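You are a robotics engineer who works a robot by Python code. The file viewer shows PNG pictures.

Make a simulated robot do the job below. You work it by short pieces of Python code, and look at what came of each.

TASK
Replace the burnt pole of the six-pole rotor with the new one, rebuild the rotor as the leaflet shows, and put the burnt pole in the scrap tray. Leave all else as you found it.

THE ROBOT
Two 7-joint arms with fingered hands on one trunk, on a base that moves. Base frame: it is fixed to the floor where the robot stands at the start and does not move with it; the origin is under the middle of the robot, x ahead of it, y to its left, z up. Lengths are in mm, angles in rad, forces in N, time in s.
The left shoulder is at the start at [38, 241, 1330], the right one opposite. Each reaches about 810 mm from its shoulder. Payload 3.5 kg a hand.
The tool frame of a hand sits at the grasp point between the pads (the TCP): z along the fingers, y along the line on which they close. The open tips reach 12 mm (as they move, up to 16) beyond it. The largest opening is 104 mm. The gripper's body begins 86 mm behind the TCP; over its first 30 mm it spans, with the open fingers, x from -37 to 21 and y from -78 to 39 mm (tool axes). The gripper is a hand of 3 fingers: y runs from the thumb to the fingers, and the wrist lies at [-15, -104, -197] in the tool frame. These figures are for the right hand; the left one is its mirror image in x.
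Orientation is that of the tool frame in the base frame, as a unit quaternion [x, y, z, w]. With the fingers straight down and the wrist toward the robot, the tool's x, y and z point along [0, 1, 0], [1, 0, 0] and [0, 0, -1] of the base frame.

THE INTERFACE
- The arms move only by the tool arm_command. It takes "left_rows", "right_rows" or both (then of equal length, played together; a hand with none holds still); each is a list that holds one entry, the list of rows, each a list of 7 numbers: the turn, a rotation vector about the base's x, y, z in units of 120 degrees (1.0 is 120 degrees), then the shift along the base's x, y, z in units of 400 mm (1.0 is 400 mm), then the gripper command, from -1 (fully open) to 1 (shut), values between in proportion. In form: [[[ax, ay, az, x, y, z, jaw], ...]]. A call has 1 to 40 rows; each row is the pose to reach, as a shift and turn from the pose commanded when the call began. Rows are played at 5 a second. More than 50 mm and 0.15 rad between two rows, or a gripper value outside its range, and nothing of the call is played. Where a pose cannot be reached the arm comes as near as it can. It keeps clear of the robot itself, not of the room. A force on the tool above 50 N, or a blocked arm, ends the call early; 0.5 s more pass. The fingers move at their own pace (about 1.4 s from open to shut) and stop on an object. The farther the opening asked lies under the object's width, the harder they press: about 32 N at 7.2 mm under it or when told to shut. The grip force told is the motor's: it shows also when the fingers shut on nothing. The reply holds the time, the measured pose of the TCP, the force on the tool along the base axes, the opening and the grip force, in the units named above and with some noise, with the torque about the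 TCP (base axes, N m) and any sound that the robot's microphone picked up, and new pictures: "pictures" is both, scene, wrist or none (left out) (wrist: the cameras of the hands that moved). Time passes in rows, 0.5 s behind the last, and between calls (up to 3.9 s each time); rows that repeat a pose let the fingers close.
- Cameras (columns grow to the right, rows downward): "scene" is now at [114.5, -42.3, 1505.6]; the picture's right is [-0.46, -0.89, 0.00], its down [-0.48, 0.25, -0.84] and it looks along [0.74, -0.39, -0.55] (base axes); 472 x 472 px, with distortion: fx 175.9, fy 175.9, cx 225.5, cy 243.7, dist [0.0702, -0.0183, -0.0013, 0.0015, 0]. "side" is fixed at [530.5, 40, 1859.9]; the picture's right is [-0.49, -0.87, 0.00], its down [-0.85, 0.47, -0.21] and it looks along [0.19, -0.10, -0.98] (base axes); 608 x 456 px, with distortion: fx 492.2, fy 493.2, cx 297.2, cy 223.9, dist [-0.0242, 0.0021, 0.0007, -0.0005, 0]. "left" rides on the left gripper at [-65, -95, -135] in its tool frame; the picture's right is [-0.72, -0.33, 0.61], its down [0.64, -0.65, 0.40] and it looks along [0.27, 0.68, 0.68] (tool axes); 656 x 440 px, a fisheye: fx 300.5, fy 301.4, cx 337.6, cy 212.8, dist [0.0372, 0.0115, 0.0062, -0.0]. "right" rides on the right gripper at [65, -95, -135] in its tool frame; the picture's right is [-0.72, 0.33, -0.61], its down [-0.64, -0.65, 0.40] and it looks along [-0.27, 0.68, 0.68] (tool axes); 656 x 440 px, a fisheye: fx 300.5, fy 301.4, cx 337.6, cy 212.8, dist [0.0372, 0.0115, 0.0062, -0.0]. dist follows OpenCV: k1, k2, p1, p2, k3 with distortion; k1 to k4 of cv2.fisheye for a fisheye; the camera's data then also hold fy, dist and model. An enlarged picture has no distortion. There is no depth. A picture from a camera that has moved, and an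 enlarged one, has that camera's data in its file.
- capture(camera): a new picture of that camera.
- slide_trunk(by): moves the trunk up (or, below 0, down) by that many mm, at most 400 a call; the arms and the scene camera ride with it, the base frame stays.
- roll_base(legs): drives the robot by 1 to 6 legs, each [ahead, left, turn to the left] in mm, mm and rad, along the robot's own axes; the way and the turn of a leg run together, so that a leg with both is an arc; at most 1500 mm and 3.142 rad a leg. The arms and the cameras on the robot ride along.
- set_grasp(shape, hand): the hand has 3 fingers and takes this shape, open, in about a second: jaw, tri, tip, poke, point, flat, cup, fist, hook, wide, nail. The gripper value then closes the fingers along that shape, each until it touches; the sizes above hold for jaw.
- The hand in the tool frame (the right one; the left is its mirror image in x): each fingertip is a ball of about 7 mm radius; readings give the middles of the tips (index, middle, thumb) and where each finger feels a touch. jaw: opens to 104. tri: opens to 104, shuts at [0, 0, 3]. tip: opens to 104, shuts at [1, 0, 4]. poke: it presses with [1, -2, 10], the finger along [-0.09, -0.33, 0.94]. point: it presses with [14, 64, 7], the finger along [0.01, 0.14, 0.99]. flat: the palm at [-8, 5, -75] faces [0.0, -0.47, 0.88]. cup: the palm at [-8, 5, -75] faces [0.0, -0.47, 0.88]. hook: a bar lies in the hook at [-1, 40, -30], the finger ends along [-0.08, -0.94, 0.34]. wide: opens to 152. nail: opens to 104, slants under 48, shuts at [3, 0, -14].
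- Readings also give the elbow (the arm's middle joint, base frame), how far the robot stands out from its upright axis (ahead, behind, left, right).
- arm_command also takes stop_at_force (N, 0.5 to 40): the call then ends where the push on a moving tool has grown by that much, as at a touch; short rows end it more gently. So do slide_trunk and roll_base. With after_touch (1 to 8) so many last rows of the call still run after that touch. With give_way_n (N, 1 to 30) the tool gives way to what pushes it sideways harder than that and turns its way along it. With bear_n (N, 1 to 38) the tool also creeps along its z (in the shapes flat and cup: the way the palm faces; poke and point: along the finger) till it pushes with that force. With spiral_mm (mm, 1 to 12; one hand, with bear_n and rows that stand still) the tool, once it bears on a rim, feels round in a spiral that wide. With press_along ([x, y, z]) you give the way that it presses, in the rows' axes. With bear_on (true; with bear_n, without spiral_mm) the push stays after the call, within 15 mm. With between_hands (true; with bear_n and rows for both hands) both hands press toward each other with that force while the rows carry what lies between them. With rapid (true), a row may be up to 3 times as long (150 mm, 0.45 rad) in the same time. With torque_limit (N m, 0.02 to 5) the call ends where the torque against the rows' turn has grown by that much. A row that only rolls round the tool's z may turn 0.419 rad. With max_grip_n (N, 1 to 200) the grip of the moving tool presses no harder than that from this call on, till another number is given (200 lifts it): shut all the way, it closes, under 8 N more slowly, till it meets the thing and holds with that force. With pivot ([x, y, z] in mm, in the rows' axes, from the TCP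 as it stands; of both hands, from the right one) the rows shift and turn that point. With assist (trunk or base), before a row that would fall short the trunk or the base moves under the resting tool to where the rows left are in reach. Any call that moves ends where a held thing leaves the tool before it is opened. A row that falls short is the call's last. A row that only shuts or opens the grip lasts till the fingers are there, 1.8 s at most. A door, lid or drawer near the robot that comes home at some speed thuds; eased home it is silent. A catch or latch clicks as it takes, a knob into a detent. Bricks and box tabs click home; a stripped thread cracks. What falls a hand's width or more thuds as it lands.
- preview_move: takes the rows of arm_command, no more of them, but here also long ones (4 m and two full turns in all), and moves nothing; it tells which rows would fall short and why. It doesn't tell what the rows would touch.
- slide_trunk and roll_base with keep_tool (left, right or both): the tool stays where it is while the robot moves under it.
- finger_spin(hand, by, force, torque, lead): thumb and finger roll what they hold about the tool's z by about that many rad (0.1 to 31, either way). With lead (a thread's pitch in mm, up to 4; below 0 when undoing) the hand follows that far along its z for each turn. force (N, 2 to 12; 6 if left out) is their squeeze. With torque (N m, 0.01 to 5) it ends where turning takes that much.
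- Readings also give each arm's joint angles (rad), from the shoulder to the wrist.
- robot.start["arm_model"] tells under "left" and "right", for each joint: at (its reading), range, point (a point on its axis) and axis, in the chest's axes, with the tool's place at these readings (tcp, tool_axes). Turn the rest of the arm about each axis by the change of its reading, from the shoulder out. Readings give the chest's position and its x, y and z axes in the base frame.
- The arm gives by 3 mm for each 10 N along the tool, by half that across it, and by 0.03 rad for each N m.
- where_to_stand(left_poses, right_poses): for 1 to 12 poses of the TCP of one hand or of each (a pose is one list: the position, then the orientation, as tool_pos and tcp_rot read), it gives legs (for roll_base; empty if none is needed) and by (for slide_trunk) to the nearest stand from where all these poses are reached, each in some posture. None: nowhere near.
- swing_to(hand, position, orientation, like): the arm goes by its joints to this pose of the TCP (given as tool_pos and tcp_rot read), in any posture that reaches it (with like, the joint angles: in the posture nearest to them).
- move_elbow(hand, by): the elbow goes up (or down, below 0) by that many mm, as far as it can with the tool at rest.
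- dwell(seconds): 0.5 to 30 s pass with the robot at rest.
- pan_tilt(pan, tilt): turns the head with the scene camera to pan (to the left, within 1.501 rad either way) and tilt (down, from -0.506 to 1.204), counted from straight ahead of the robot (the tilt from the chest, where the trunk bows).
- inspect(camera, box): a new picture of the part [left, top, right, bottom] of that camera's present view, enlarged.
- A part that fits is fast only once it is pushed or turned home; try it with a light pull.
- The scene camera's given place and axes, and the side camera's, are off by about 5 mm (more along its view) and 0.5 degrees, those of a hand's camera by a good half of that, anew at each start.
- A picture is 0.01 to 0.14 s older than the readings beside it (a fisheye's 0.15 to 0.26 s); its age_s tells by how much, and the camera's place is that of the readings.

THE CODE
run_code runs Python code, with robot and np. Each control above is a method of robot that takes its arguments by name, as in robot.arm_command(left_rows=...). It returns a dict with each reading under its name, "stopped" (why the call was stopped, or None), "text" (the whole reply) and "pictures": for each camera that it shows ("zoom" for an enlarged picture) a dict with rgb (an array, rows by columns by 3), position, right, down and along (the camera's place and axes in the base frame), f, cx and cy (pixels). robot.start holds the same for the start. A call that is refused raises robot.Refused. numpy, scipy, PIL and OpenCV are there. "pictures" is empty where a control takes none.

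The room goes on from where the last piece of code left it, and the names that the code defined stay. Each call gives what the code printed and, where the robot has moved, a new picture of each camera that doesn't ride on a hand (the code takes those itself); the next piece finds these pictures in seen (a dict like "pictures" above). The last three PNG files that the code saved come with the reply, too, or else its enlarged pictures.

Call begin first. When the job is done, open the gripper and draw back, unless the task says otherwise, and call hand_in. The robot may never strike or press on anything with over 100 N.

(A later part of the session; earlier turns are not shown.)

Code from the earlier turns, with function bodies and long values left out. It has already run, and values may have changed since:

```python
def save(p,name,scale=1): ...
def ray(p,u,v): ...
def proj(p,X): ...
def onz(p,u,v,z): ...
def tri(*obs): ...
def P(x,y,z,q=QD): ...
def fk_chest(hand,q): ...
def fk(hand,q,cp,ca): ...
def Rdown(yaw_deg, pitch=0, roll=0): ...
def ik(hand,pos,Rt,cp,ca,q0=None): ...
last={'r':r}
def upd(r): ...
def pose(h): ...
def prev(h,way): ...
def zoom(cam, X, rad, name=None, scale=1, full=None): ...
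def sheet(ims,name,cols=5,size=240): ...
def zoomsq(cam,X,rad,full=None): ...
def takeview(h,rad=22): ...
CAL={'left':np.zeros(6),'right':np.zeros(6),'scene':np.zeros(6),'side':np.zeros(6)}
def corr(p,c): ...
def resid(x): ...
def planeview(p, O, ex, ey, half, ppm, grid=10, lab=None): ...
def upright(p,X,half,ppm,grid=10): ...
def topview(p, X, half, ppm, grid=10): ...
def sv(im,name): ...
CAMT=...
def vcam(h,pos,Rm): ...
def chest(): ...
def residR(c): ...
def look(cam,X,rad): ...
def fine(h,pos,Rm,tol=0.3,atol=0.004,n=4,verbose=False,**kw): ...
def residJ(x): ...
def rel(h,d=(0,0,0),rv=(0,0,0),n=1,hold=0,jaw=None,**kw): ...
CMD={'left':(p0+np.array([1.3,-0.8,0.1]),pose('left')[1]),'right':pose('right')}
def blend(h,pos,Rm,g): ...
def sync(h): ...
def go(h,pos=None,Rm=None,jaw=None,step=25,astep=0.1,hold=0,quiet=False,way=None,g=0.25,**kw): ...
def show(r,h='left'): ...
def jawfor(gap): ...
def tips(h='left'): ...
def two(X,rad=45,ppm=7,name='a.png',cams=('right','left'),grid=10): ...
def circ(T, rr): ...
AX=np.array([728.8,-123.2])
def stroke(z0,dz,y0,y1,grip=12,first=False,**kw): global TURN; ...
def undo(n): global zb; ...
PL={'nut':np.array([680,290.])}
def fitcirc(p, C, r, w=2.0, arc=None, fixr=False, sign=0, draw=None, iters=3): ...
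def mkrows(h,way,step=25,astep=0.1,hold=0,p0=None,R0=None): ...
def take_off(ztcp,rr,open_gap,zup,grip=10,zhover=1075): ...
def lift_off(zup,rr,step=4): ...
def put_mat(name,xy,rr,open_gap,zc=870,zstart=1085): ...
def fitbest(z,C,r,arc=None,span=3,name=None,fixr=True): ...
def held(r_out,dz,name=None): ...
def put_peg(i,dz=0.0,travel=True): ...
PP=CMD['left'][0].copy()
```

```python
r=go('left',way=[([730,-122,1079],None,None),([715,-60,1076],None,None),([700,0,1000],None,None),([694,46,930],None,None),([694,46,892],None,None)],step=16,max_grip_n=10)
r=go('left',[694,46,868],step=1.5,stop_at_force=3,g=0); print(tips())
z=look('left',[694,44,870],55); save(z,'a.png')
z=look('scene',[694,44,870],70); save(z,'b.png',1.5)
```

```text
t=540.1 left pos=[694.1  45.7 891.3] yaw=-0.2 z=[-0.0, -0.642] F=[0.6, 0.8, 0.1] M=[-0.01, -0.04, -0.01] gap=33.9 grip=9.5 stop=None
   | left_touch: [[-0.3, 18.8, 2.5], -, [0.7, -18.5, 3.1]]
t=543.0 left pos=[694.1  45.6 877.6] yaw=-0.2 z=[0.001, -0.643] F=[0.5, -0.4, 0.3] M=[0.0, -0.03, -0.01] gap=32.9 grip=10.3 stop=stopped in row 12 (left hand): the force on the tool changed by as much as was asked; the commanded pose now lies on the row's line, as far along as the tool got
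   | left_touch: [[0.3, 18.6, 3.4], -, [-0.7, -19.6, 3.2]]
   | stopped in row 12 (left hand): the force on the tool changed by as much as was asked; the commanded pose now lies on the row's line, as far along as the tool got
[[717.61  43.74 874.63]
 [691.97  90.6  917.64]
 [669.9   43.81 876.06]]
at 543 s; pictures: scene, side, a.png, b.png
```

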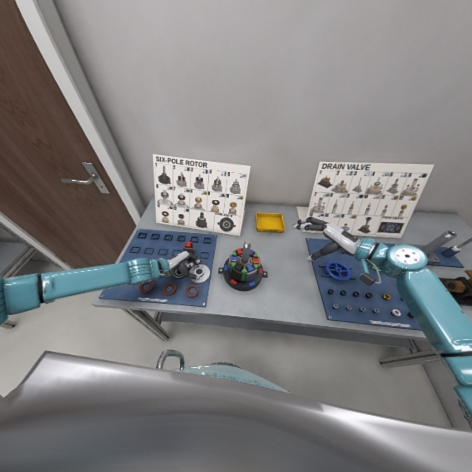

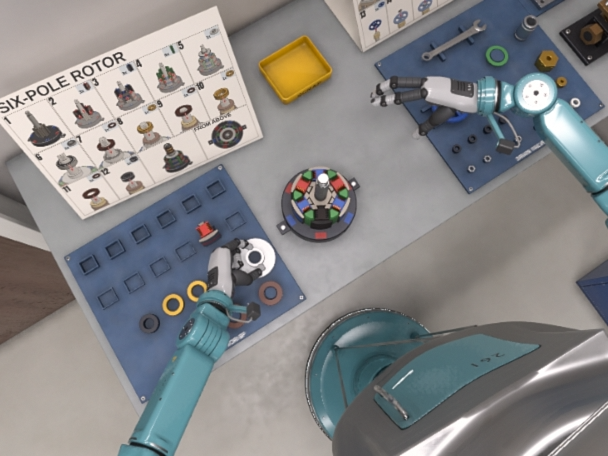

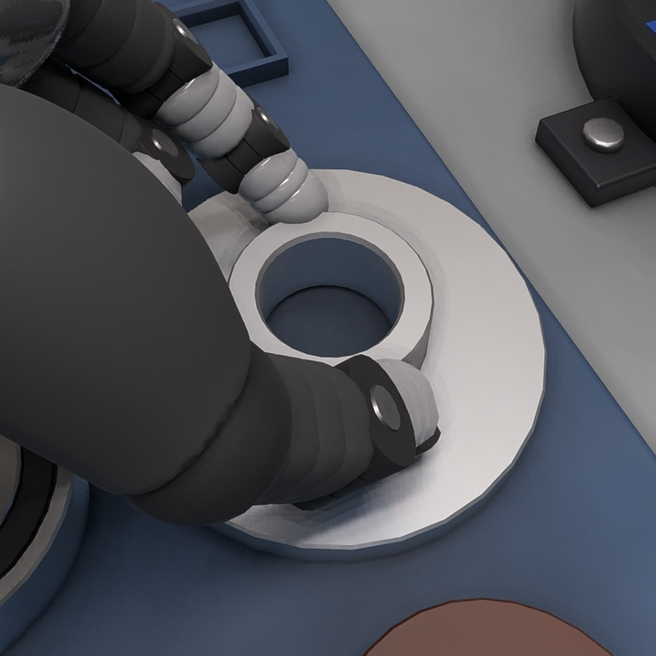

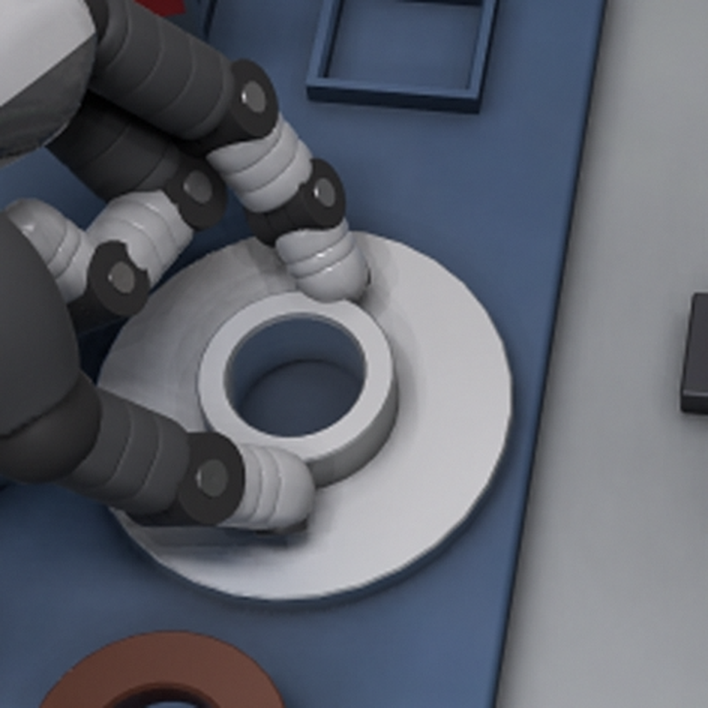

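```python
PL['plate']=tips()[[0,2],:2].mean(0)
r=go('left',CMD['left'][0]+[0,0,0.7],jaw=jawfor(50),hold=1,g=0)
r=go('left',[694,52,930],step=8,hold=1)
z=look('left',[*PL['plate'],870],55); print(fitbest(z,[*PL['plate'],864],40.6,name='c.png',span=3))
r=go('left',way=[([700,40,1030],None,None),([760,-60,1120],Rdown(-27),jawfor(50)),([790,-80,1110],None,None)],step=20,hold=2)
zA=look('left',[705,-112,945],55); save(zA,'a.png',1.5); print(zA['position'])
zB=look('side',[729,-123,945],75); save(zB,'b.png',1.5)
```

```text
t=544.6 left pos=[693.8  46.1 877. ] yaw=-0.2 z=[0.001, -0.643] F=[0.0, 0.3, 0.0] M=[0.01, 0.0, -0.01] gap=49.7 grip=0.0 stop=None
t=546.4 left pos=[694.4  52.8 930.3] yaw=-0.2 z=[-0.0, -0.642] F=[0.0, 0.1, -0.3] M=[0.01, 0.01, -0.01] gap=49.5 grip=0.0 stop=None
(array([693.65,  45.82, 864.  ]), 40.86, 0.83)
t=550.3 left pos=[ 790.1  -79.4 1109. ] yaw=-26.7 z=[-0.005, -0.003] F=[0.57, 0.3, 0.2] M=[-0.02, 0.01, 0.04] gap=49.5 grip=0.0 stop=None
[ 673.49  -95.08 1249.5 ]
at 550 s; pictures: scene, side, c.png, a.png, b.png
```

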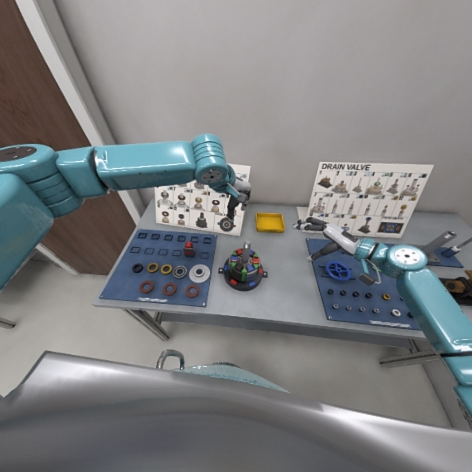

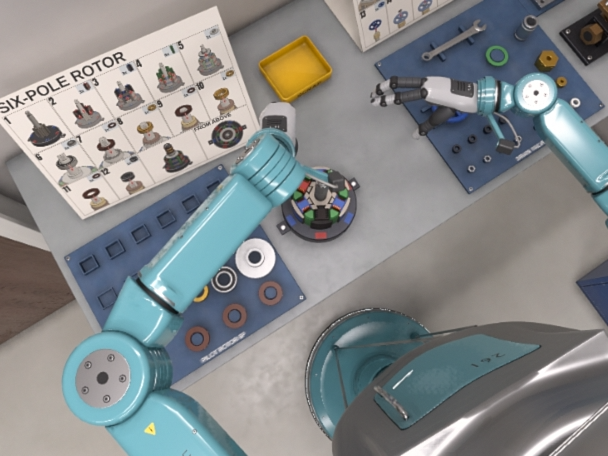

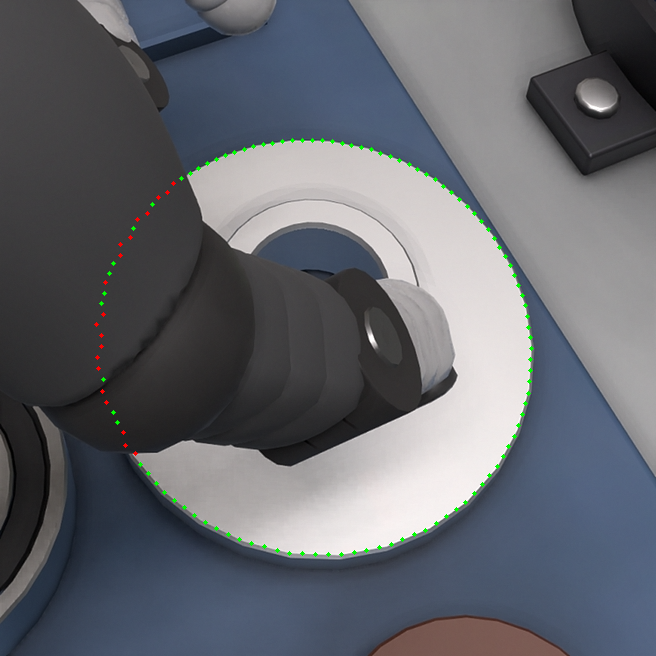

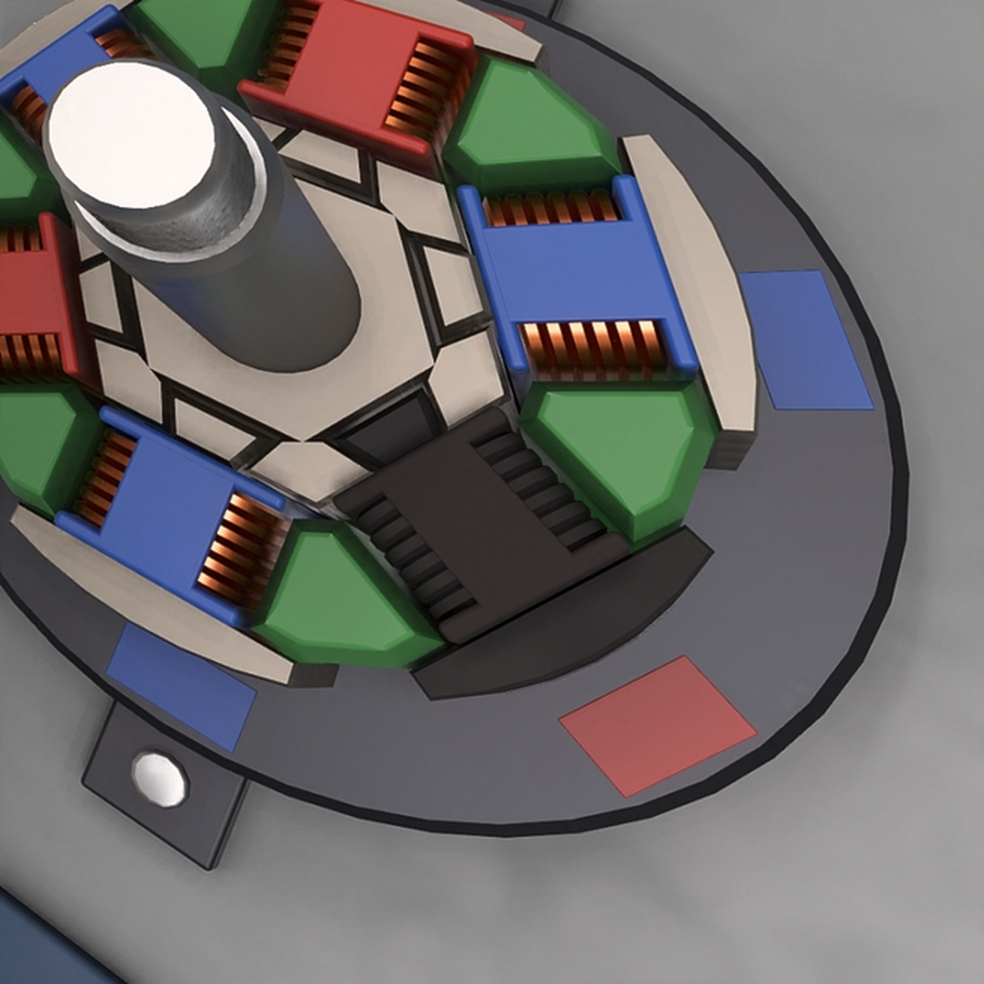

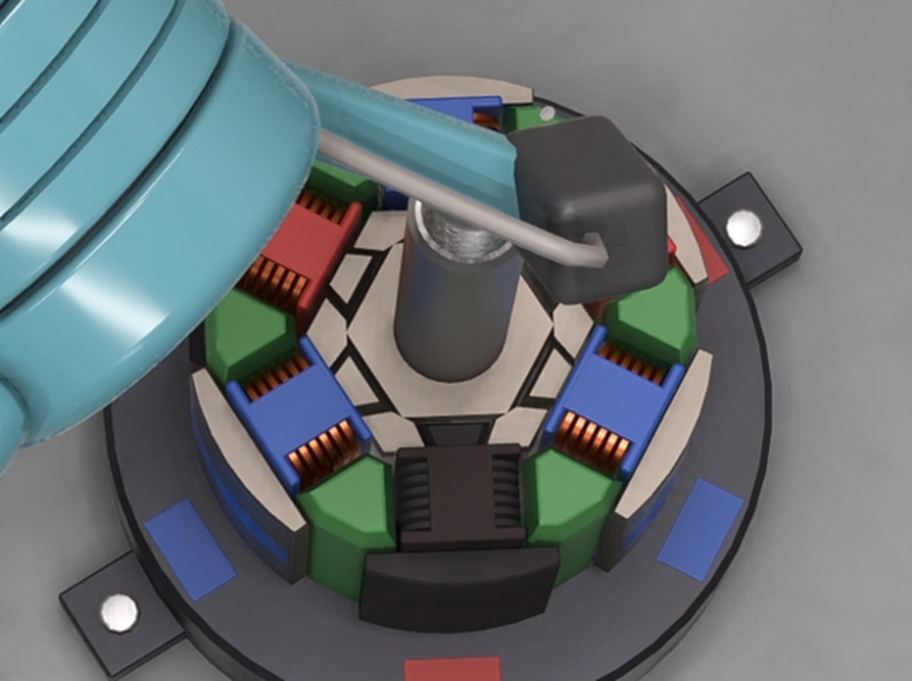

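```python
PL['plate']=np.array([693.7,45.5])
r=go('left',[720,10,1080],Rdown(-40),step=20,hold=2)
r=go('left',[715,20,1000],Rdown(-45),step=20,hold=2)
zA2=look('left',[700,-108,925],55); save(zA2,'a.png',1.5); print(zA2['position'])
zR=look('right',[700,-108,935],55); save(zR,'b.png',1.5)
sv(topview(zA,[705,-112,950],48,10),'c.png')
```

```text
t=552.1 left pos=[ 719.3    9.6 1081.3] yaw=-39.6 z=[0.004, -0.0] F=[-0.44, -0.04, 0.17] M=[0.01, 0.02, -0.02] gap=49.5 grip=0.1 stop=None
t=553.5 left pos=[716.1  20.4 999.4] yaw=-45.2 z=[-0.002, 0.004] F=[0.28, 0.09, 0.06] M=[0.01, 0.0, -0.01] gap=49.5 grip=0.2 stop=None
[ 601.03   40.07 1139.68]
at 554 s; pictures: scene, side, a.png, b.png, c.png
```

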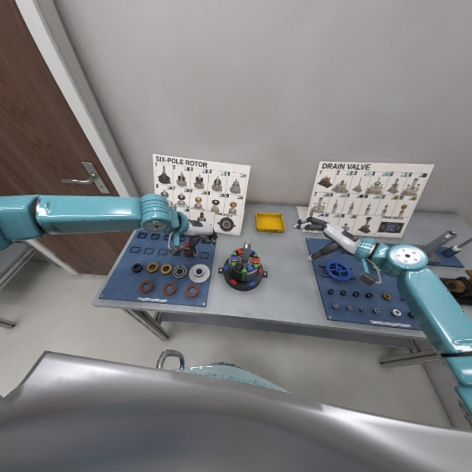

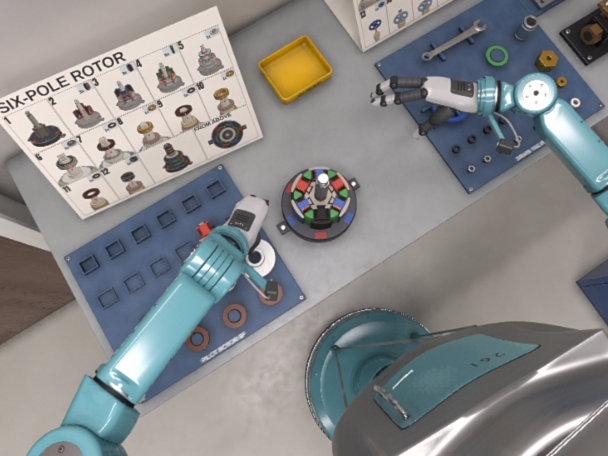

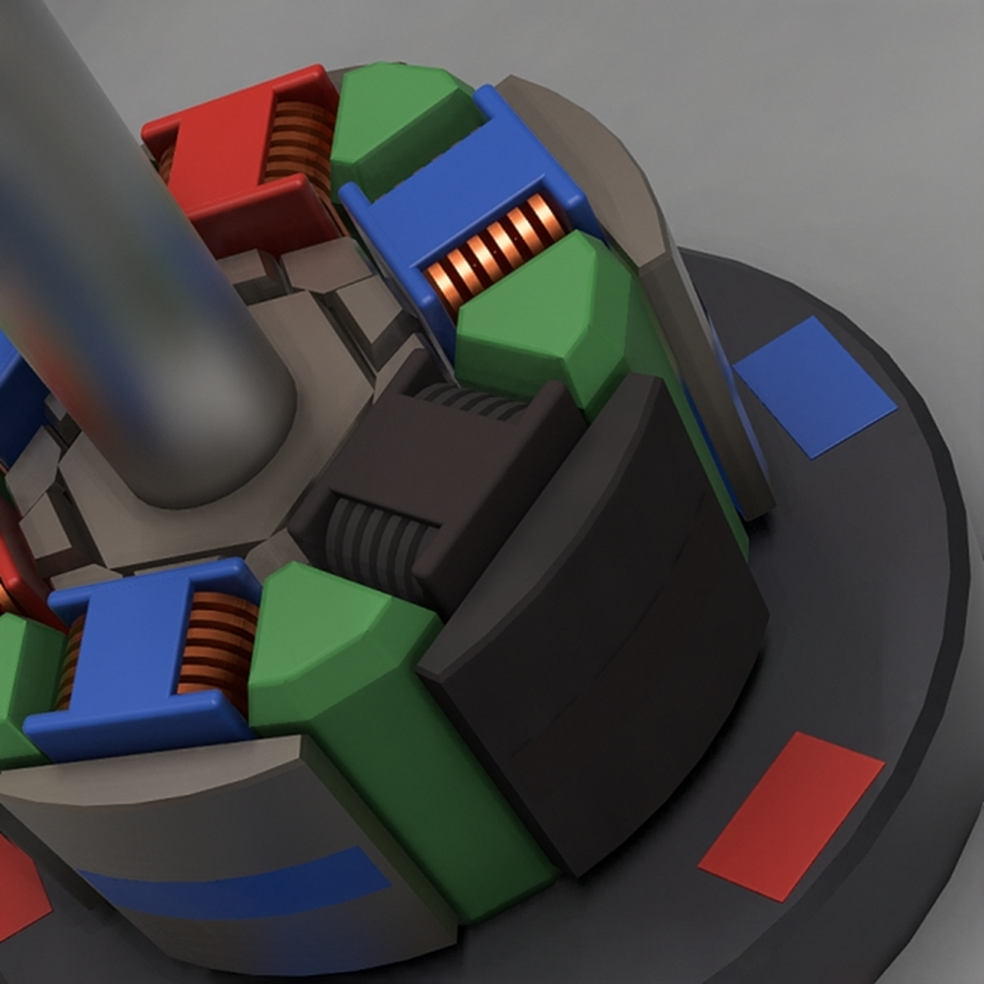

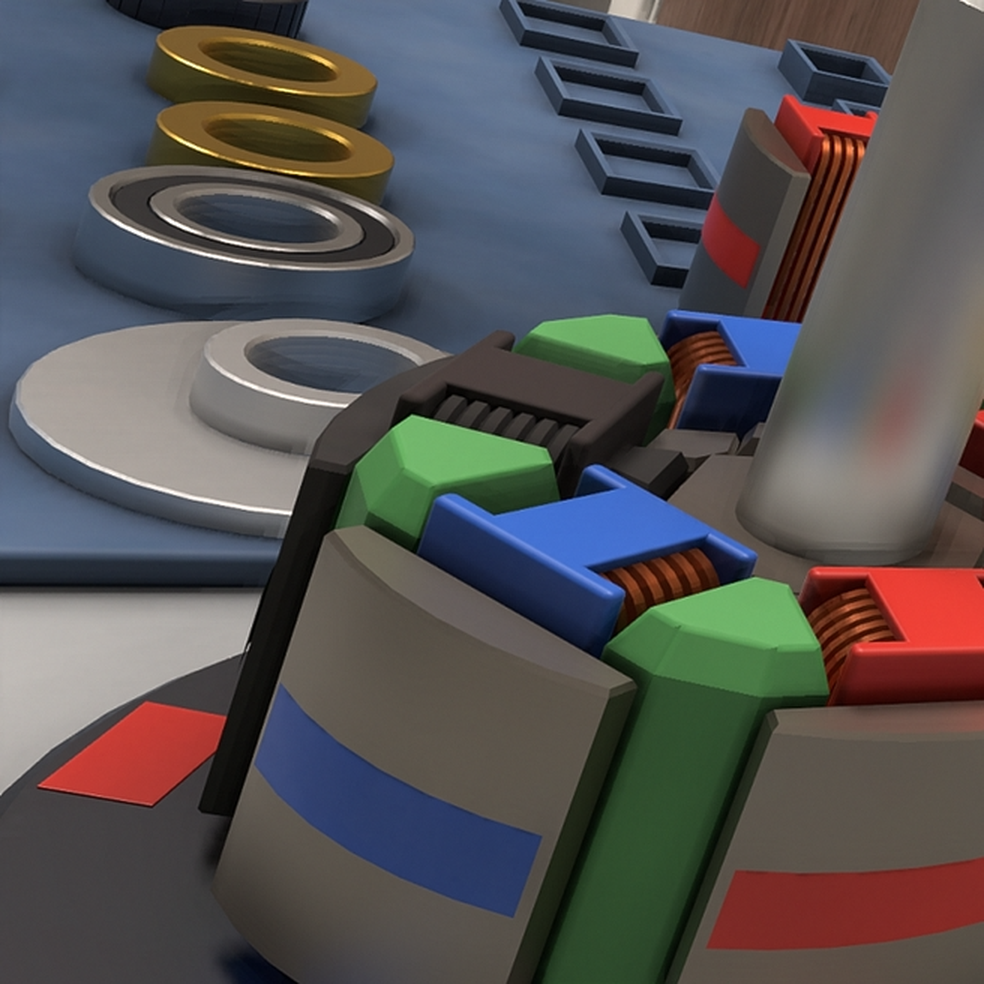

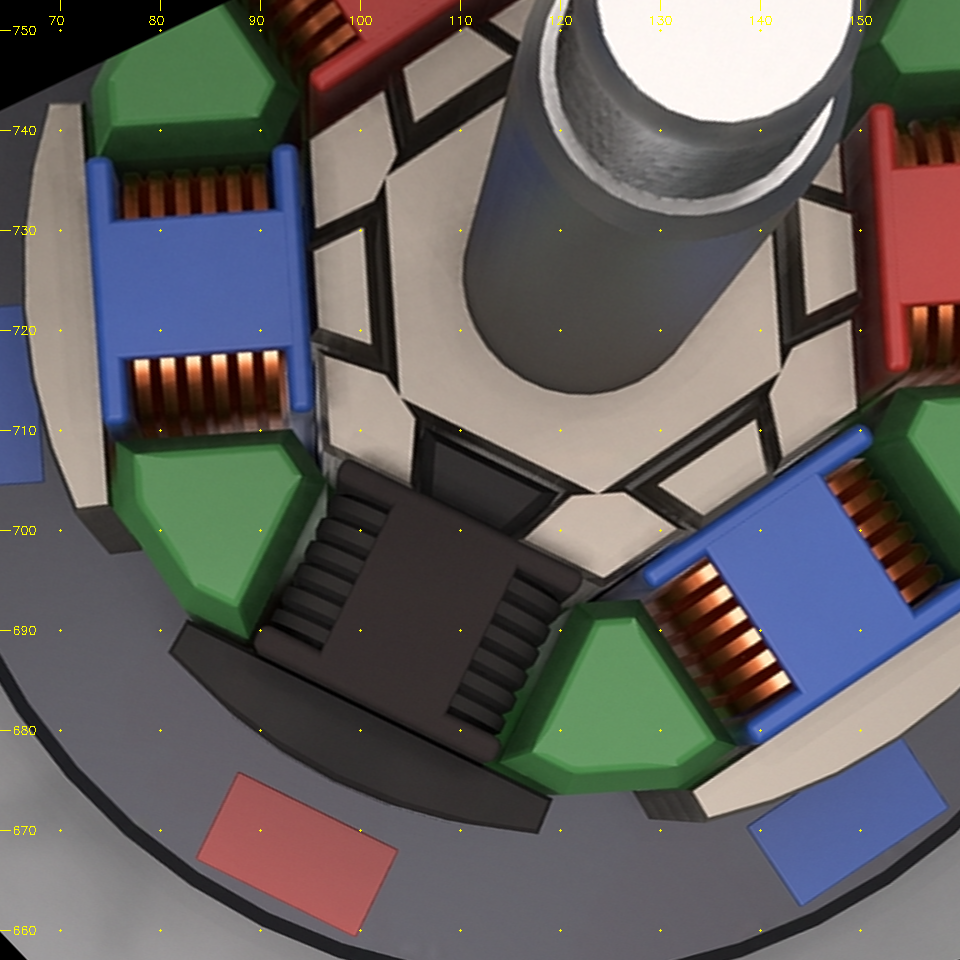

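```python
PHI=np.radians(153.5); Uv=np.array([np.cos(PHI),np.sin(PHI),0]); Vv=np.array([np.sin(PHI),-np.cos(PHI),0]); A3=np.r_[AX,0]
print(Uv,Vv)
def uvz(X): d=np.array(X)-A3; return np.array([d@Uv,d@Vv,d[2]])
def xyz(u,v,z): return A3+u*Uv+v*Vv+[0,0,z]
prs=dict(shoe_far_in=((693,528),(630,373)),shoe_far_out=((713,551),(662,378)),shoe_near_in=((412,672),(417,662)),shoe_near_out=((430,699),(441,679)),
 bob_far_in=((502,409),(420,349)),bob_far_out=((627,546),(562,382)),bob_near_out=((447,641),(418,580)),bob_near_in=((334,497),(290,525)),
 dove1=((421,246),(337,290)),dove2=((438,323),(372,342)),dove3=((477,306),(410,310)),hex1=((393,214),(313,292)),hex2=((433,367),(374,393)),
 red1=((685,656),(798,732)),red2=((756,733),(885,764)),red3=((627,797),(782,901)),red4=((559,719),(698,866)),wedge1=((641,512),(563,359)),wedge2=((408,630),(392,596)))
for k,(a,b) in prs.items():
    X,e=tri((zA,a[0]/1.5,a[1]/1.5),(zA2,b[0]/1.5,b[1]/1.5)); print(k,uvz(X),e[0])
r=go('left',[760,70,1000],Rdown(-20),step=20,hold=2)
zN=look('left',[785,108,895],55); save(zN,'a.png',1.5)
zN2=look('right',[785,108,895],55); save(zN2,'b.png',1.5)
```

```text
[-0.89  0.45  0.  ] [0.45 0.89 0.  ]
shoe_far_in [ 51.51 -21.46 942.42] 0.97
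shoe_far_out [ 54.83 -21.62 941.96] 0.52
shoe_near_in [ 51.64  19.92 943.61] 0.45
shoe_near_out [ 55.09  20.43 942.79] 0.51
bob_far_in [ 30.67 -13.8  950.36] 0.67
bob_far_out [ 50.57 -13.43 951.03] 0.51
bob_near_out [ 50.5   13.3  950.84] 0.78
bob_near_in [ 30.2   12.23 950.52] 0.37
dove1 [  7.18 -22.64 943.  ] 0.19
dove2 [ 17.13 -16.63 942.99] 0.02
dove3 [ 17.63 -22.76 941.34] 0.21
hex1 [  0.89 -23.35 939.81] 0.1
hex2 [ 21.17 -11.31 941.35] 0.43
red1 [ 63.19 -11.48 881.38] 0.62
red2 [ 74.76 -11.45 881.05] 0.63
red3 [ 74.89  10.03 881.59] 0.8
red4 [ 63.18  10.15 881.61] 0.69
wedge1 [ 47.76 -17.55 949.19] 0.99
wedge2 [ 47.73  16.08 949.7 ] 0.22
t=555.0 left pos=[759.2  71.6 999.4] yaw=-19.8 z=[-0.004, -0.001] F=[0.09, 0.28, -0.17] M=[-0.03, 0.02, 0.0] gap=49.5 grip=0.1 stop=None
at 555 s; pictures: scene, side, a.png, b.png
```

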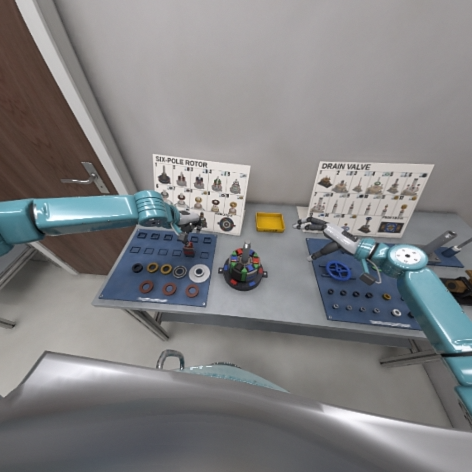

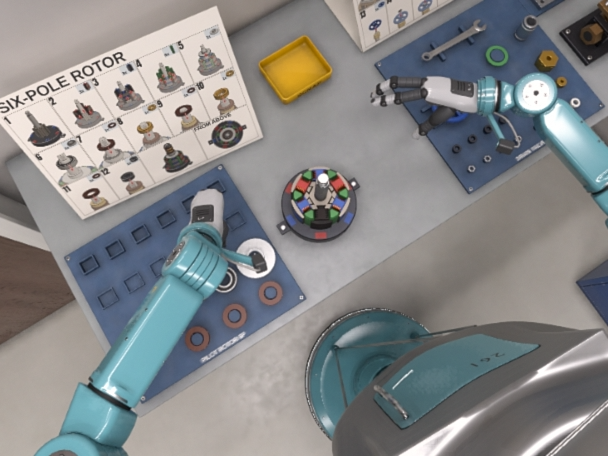

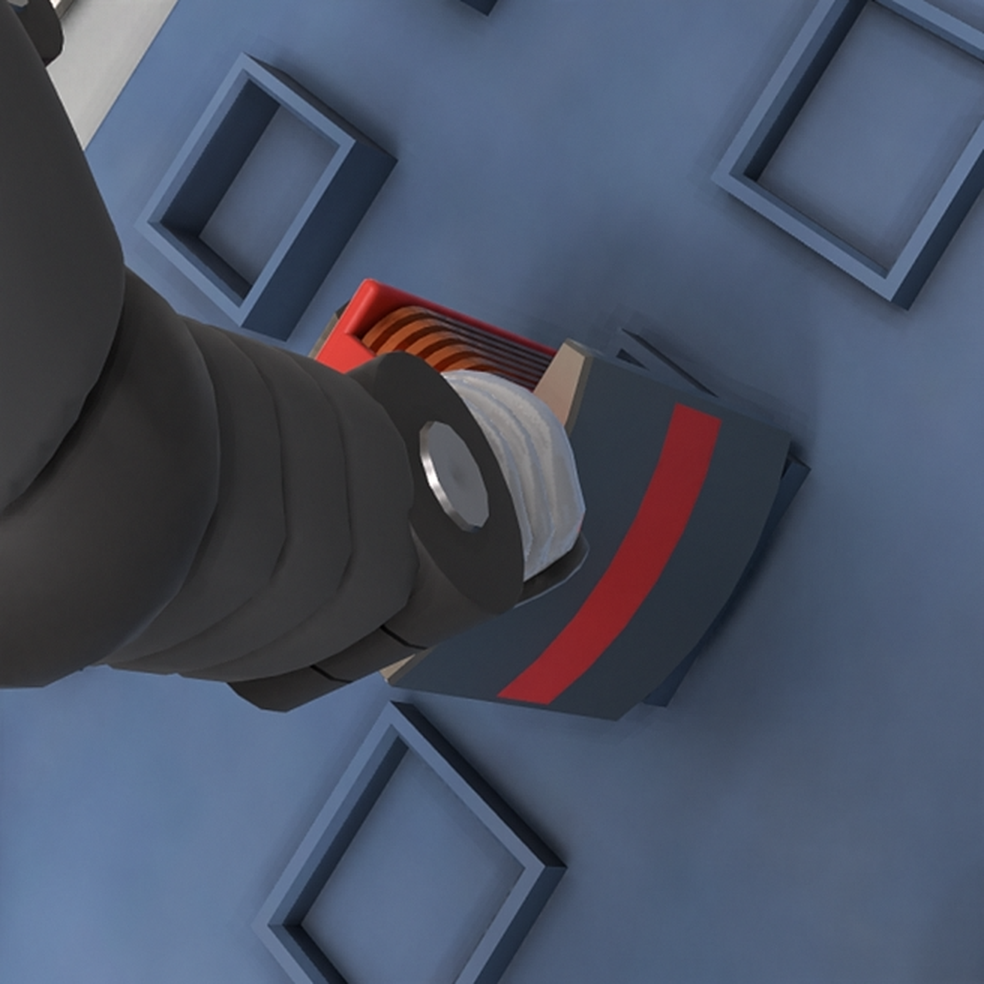

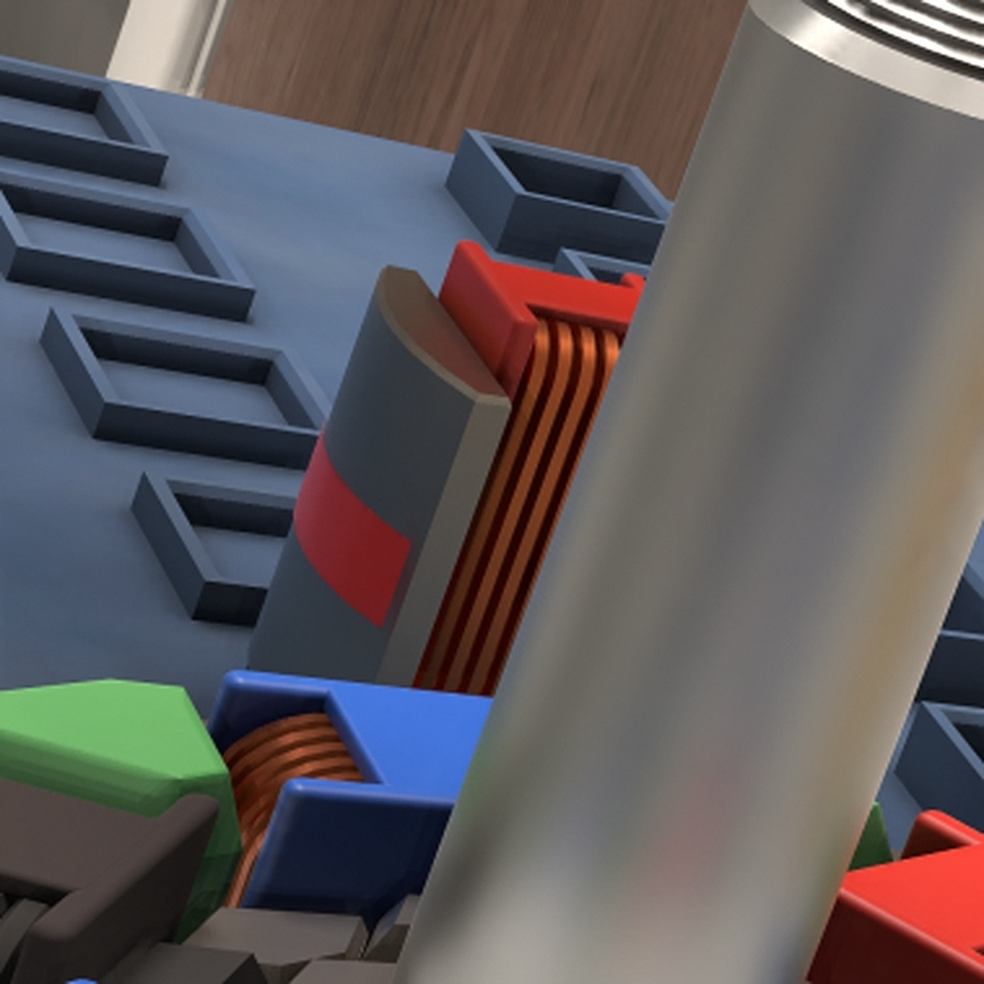

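```python
r=go('left',way=[([750,40,1090],None,None),([*AX,1085],Rdown(-20),None)],step=22,hold=2)
ims=[]
for gap in (26,36):
    r=go('left',jaw=jawfor(gap),hold=2,quiet=True); p,Rm=pose('left')
    print(gap,r['left_finger_gap'],r['left_fingertips'])
    z=look('right',p+[0,0,30],62)
    ims.append(planeview(z,p+[0,0,35],Rm[:,1],[0,0,1],(55,55),6.5,10,lab=(0,35)))
sv(np.concatenate(ims,1),'a.png'); print(z['position'])
r=go('left',None,Rdown(-110),jaw=jawfor(26),hold=2); p,Rm=pose('left')
z=look('right',p+[0,0,30],62); sv(planeview(z,p+[0,0,35]+Rm[:,1]*28,Rm[:,0],[0,0,1],(55,55),6.5,10,lab=(0,35)),'b.png')
```

```text
t=558.2 left pos=[ 728.1 -124.4 1084.7] yaw=-20.0 z=[-0.004, -0.001] F=[0.24, -0.03, -0.1] M=[0.0, 0.01, 0.03] gap=49.5 grip=0.2 stop=None
26 22.7 [[-0.3, 18.7, 3.6], [8.7, -4.2, -46.4], [0.2, -19.3, 3.0]]
36 32.0 [[-0.3, 23.9, 3.9], [8.7, -4.2, -46.4], [0.3, -24.5, 2.9]]
[ 636.06 -394.34 1093.31]
t=568.9 left pos=[ 727.5 -122.9 1085.6] yaw=-110.0 z=[-0.001, -0.006] F=[0.02, 0.46, 0.06] M=[-0.02, 0.03, 0.01] gap=26.7 grip=0.0 stop=None
at 569 s; pictures: scene, side, a.png, b.png
```

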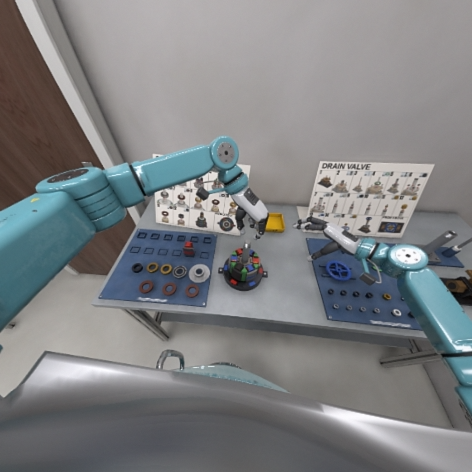

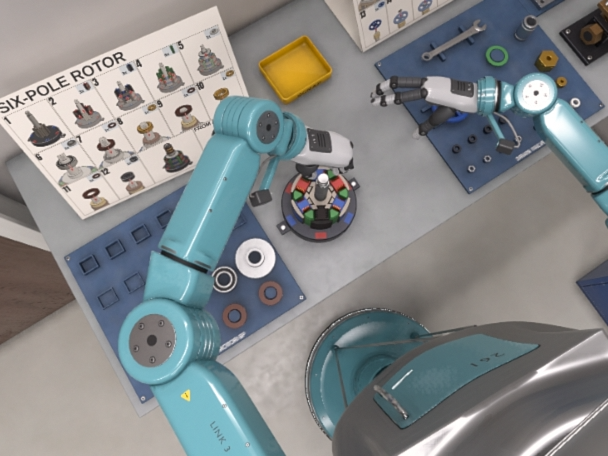

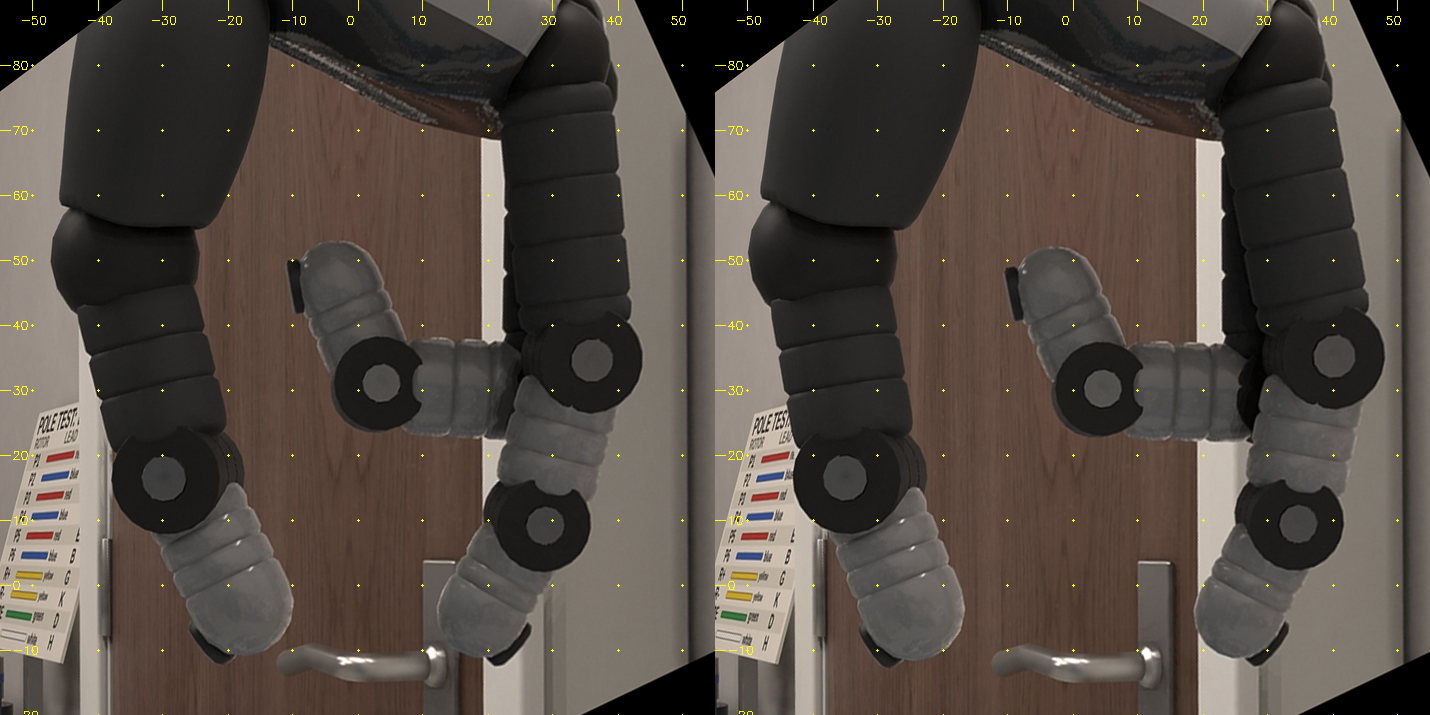

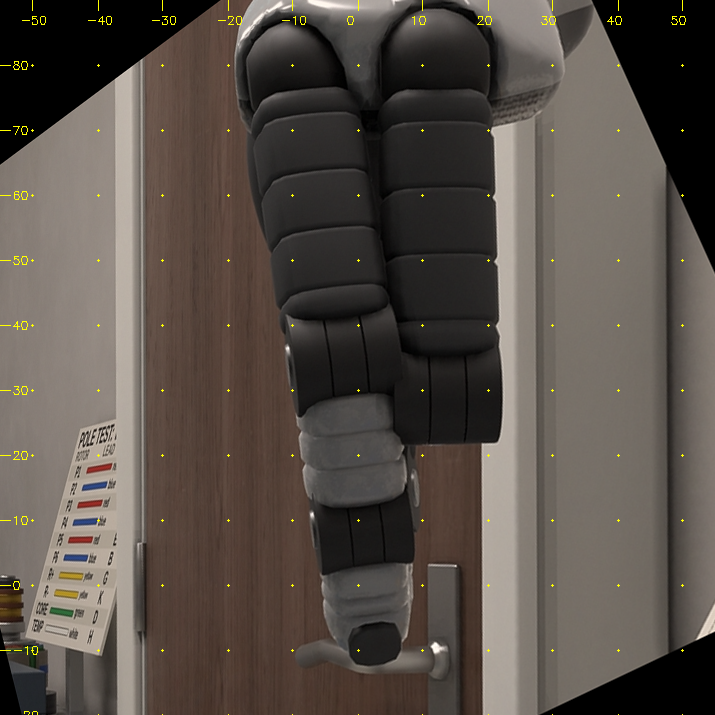

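```python
def handpts(tcp,Rm,half):
    k=(half-18.7)/5.2
    tip=np.array([0,half,3.8])
    o=lambda x,y,h: tip+[x,y,-h]
    idx=[tip,o(-1.5,9.2-0.2*k,13.3+.2*k),o(-4.5,16.2-1.7*k,38.5+.5*k),np.array([-10,30.5,-79])]
    mid=[np.array(a,float) for a in ([12,30,-79],[12,29,-30],[11,3,-31],[9,-4,-47])]
    th=[np.array([0,-half,3.0]),np.array([-1,-half-11,-16]),np.array([-3,-half-16,-50]),np.array([-6,-31,-75])]
    out=[]
    for nm,ch,rs in (('index',idx,[6.7,7,7.7,8]),('middle',mid,[8,7.7,7,6.5]),('thumb',th,[8,8.5,11,16])):
        for i in range(3):
            for s_ in np.linspace(0,1,6): out.append((nm+str(i),tcp+Rm@(ch[i]*(1-s_)+ch[i+1]*s_),rs[i]*(1-s_)+rs[i+1]*s_))
    return out
def shaftclear(tcp,Rm,half):
    best={}
    for nm,X,rr in handpts(tcp,Rm,half):
        d=np.linalg.norm(X[:2]-AX)-(12.5 if X[2]<1030 else 10)
        if X[2]>1047.5: d=np.hypot(max(d,0),X[2]-1047.5)
        best[nm]=min(best.get(nm,99),round(d-rr,1))
    low={}
    for nm,X,rr in handpts(tcp,Rm,half): low[nm]=min(low.get(nm,9999),round(X[2]-rr,1))
    return {k:float(v) for k,v in best.items() if v<15},{k:float(v) for k,v in low.items() if v<962}
RG=Rdown(-16.5,19,-35)
yt,zt=RG[:,1],RG[:,2]
Itouch=xyz(22.1,5,949.0); Mid=Itouch-23.4*yt; TG=Mid-3.5*zt-1.0*yt
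print(TG,uvz(Mid-23.4*yt),shaftclear(TG,RG,25.5),shaftclear(TG+[0,0,15],RG,25.5))
cp,ca=chest(); q0=np.array(last['r']['left_joint angles'])
for pos,Rm in ((TG,RG),(TG+[0,0,90],RG),([780,45,1020],Rdown(13.5,19,-35)),([780,45,921],Rdown(13.5,19,-35))):
    q,e,mg=ik('left',np.array(pos,float),Rm,cp,ca,np.array([0.93,0.6,-1.4,1.8,0.37,-0.7,1.7])); print(q,round(e,1),round(mg,2),fk('left',q,cp,ca)[2][[3,5]].ravel(),'cam',pos+Rm@CAMT['left'][0])
```

```text
[ 688.81 -100.12  943.77] [ 65.68  -2.68 933.76] ({'index0': 1.8, 'index1': 2.0, 'index2': 12.5}, {'index0': 942.4, 'index1': 956.4, 'middle1': 955.8, 'middle2': 955.8, 'thumb0': 925.1, 'thumb1': 936.3, 'thumb2': 959.6}) ({'index0': 1.8, 'index1': 2.0, 'index2': 12.5}, {'index0': 957.4, 'thumb0': 940.1, 'thumb1': 951.3})
[ 0.36  0.55 -0.89  1.8   0.46 -0.43  0.77] 0.0 0.71 [ 391.04  265.47 1080.01  581.96   62.45 1054.34] cam [ 563.39  -37.75 1052.65]
[ 0.46  0.61 -0.85  2.05  0.49 -0.69  0.9 ] 0.0 0.46 [ 413.64  281.64 1100.15  581.97   62.46 1144.34] cam [ 563.39  -37.75 1142.65]
[ 0.27  0.58 -0.49  1.95  0.19 -0.77  1.12] 0.0 0.56 [ 373.71  280.68 1082.64  606.19  132.4  1130.57] cam [ 640.2    36.31 1128.88]
[ 0.2   0.49 -0.54  1.66  0.03 -0.46  1.16] 0.0 0.85 [ 358.06  257.38 1065.32  606.19  132.41 1031.57] cam [ 640.2    36.31 1029.88]
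at 569 s; pictures: none, as the robot has not moved
```

```python
r=go('left',way=[([*AX,1090],Rdown(-30),jawfor(36)),([660,-60,1075],None,None)],step=22,astep=0.13,quiet=True)
r=go('left',way=[([660,-70,1020],RG,None),(TG+8*Uv+3*Vv+[0,0,40],None,None)],step=15,hold=1)
r=go('left',TG+[0,0,14],step=5,hold=2,stop_at_force=3)
print([uvz(t) for t in tips()],r['left_joint angles'])
def polev(X,rad=40,ppm=8,name='a.png',cams=('right','left','scene')):
    ims=[]
    for c in cams:
        z=look(c,X,rad*1.3)
        if z is None: z=corr(robot.capture(camera=c)['pictures'][c],CAL[c])
        d=np.array(X,float)-z['position']; d/=np.linalg.norm(d); ex=np.cross(d,[0,0,1.]); ex/=np.linalg.norm(ex); ey=np.cross(ex,d)
        ims.append(planeview(z,X,ex,ey,rad,ppm,0))
    sv(np.concatenate(ims,1),name)
polev(xyz(35,0,955),rad=42,ppm=6.5)
```

```text
t=575.1 left pos=[683.2 -94.9 983.5] yaw=-16.4 z=[0.092, -0.625] F=[0.4, -0.2, -0.5] M=[-0.02, -0.02, 0.04] gap=36.2 grip=0.1 stop=None
t=576.9 left pos=[ 689.4 -100.6  957.4] yaw=-16.4 z=[0.094, -0.624] F=[0.27, 0.16, -0.17] M=[-0.03, 0.0, -0.04] gap=36.2 grip=0.1 stop=None
[array([ 21.33,   4.67, 961.73]), array([ 65.73,  33.25, 987.31]), array([ 68.05,  -2.52, 946.62])] [0.738, 0.693, -1.384, 1.838, -0.058, -0.4, 1.628]
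at 577 s; pictures: scene, side, a.png
```

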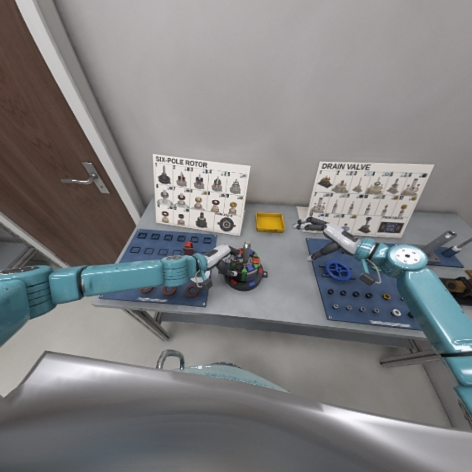

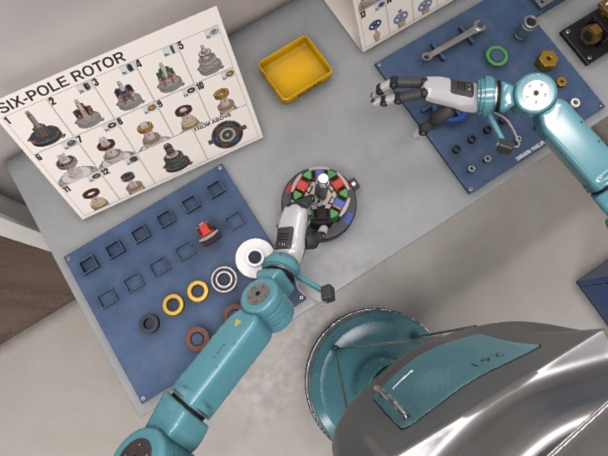

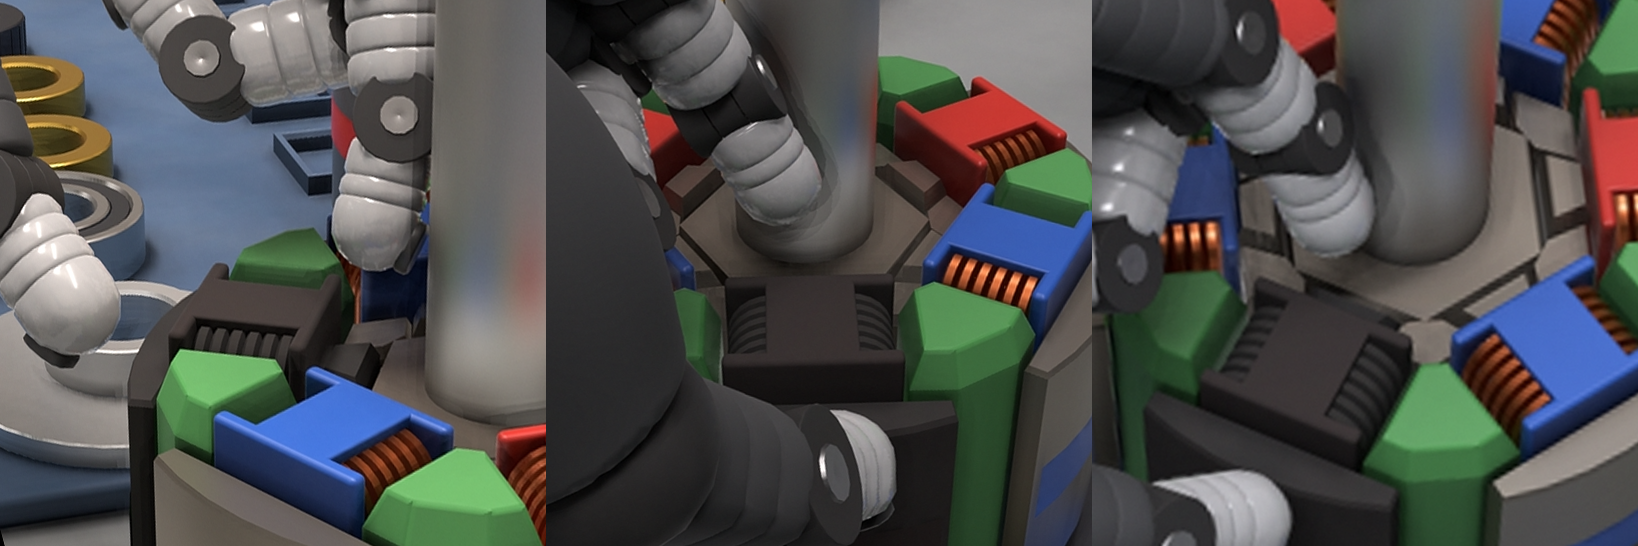

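```python
r=go('left',TG+[0,0,-0.5],step=1.5,hold=2,stop_at_force=2.5,g=0)
print([uvz(t) for t in tips()])
polev(xyz(38,0,945),rad=36,ppm=7.5)
```

```text
t=579.5 left pos=[687.9 -98.4 944.8] yaw=-16.4 z=[0.094, -0.624] F=[0.22, -0.28, -0.04] M=[-0.01, 0.01, 0.02] gap=36.5 grip=0.1 stop=None
[array([ 23.66,   5.97, 949.13]), array([ 68.05,  34.55, 974.71]), array([ 70.38,  -1.23, 934.02])]
at 580 s; pictures: scene, side, a.png
```

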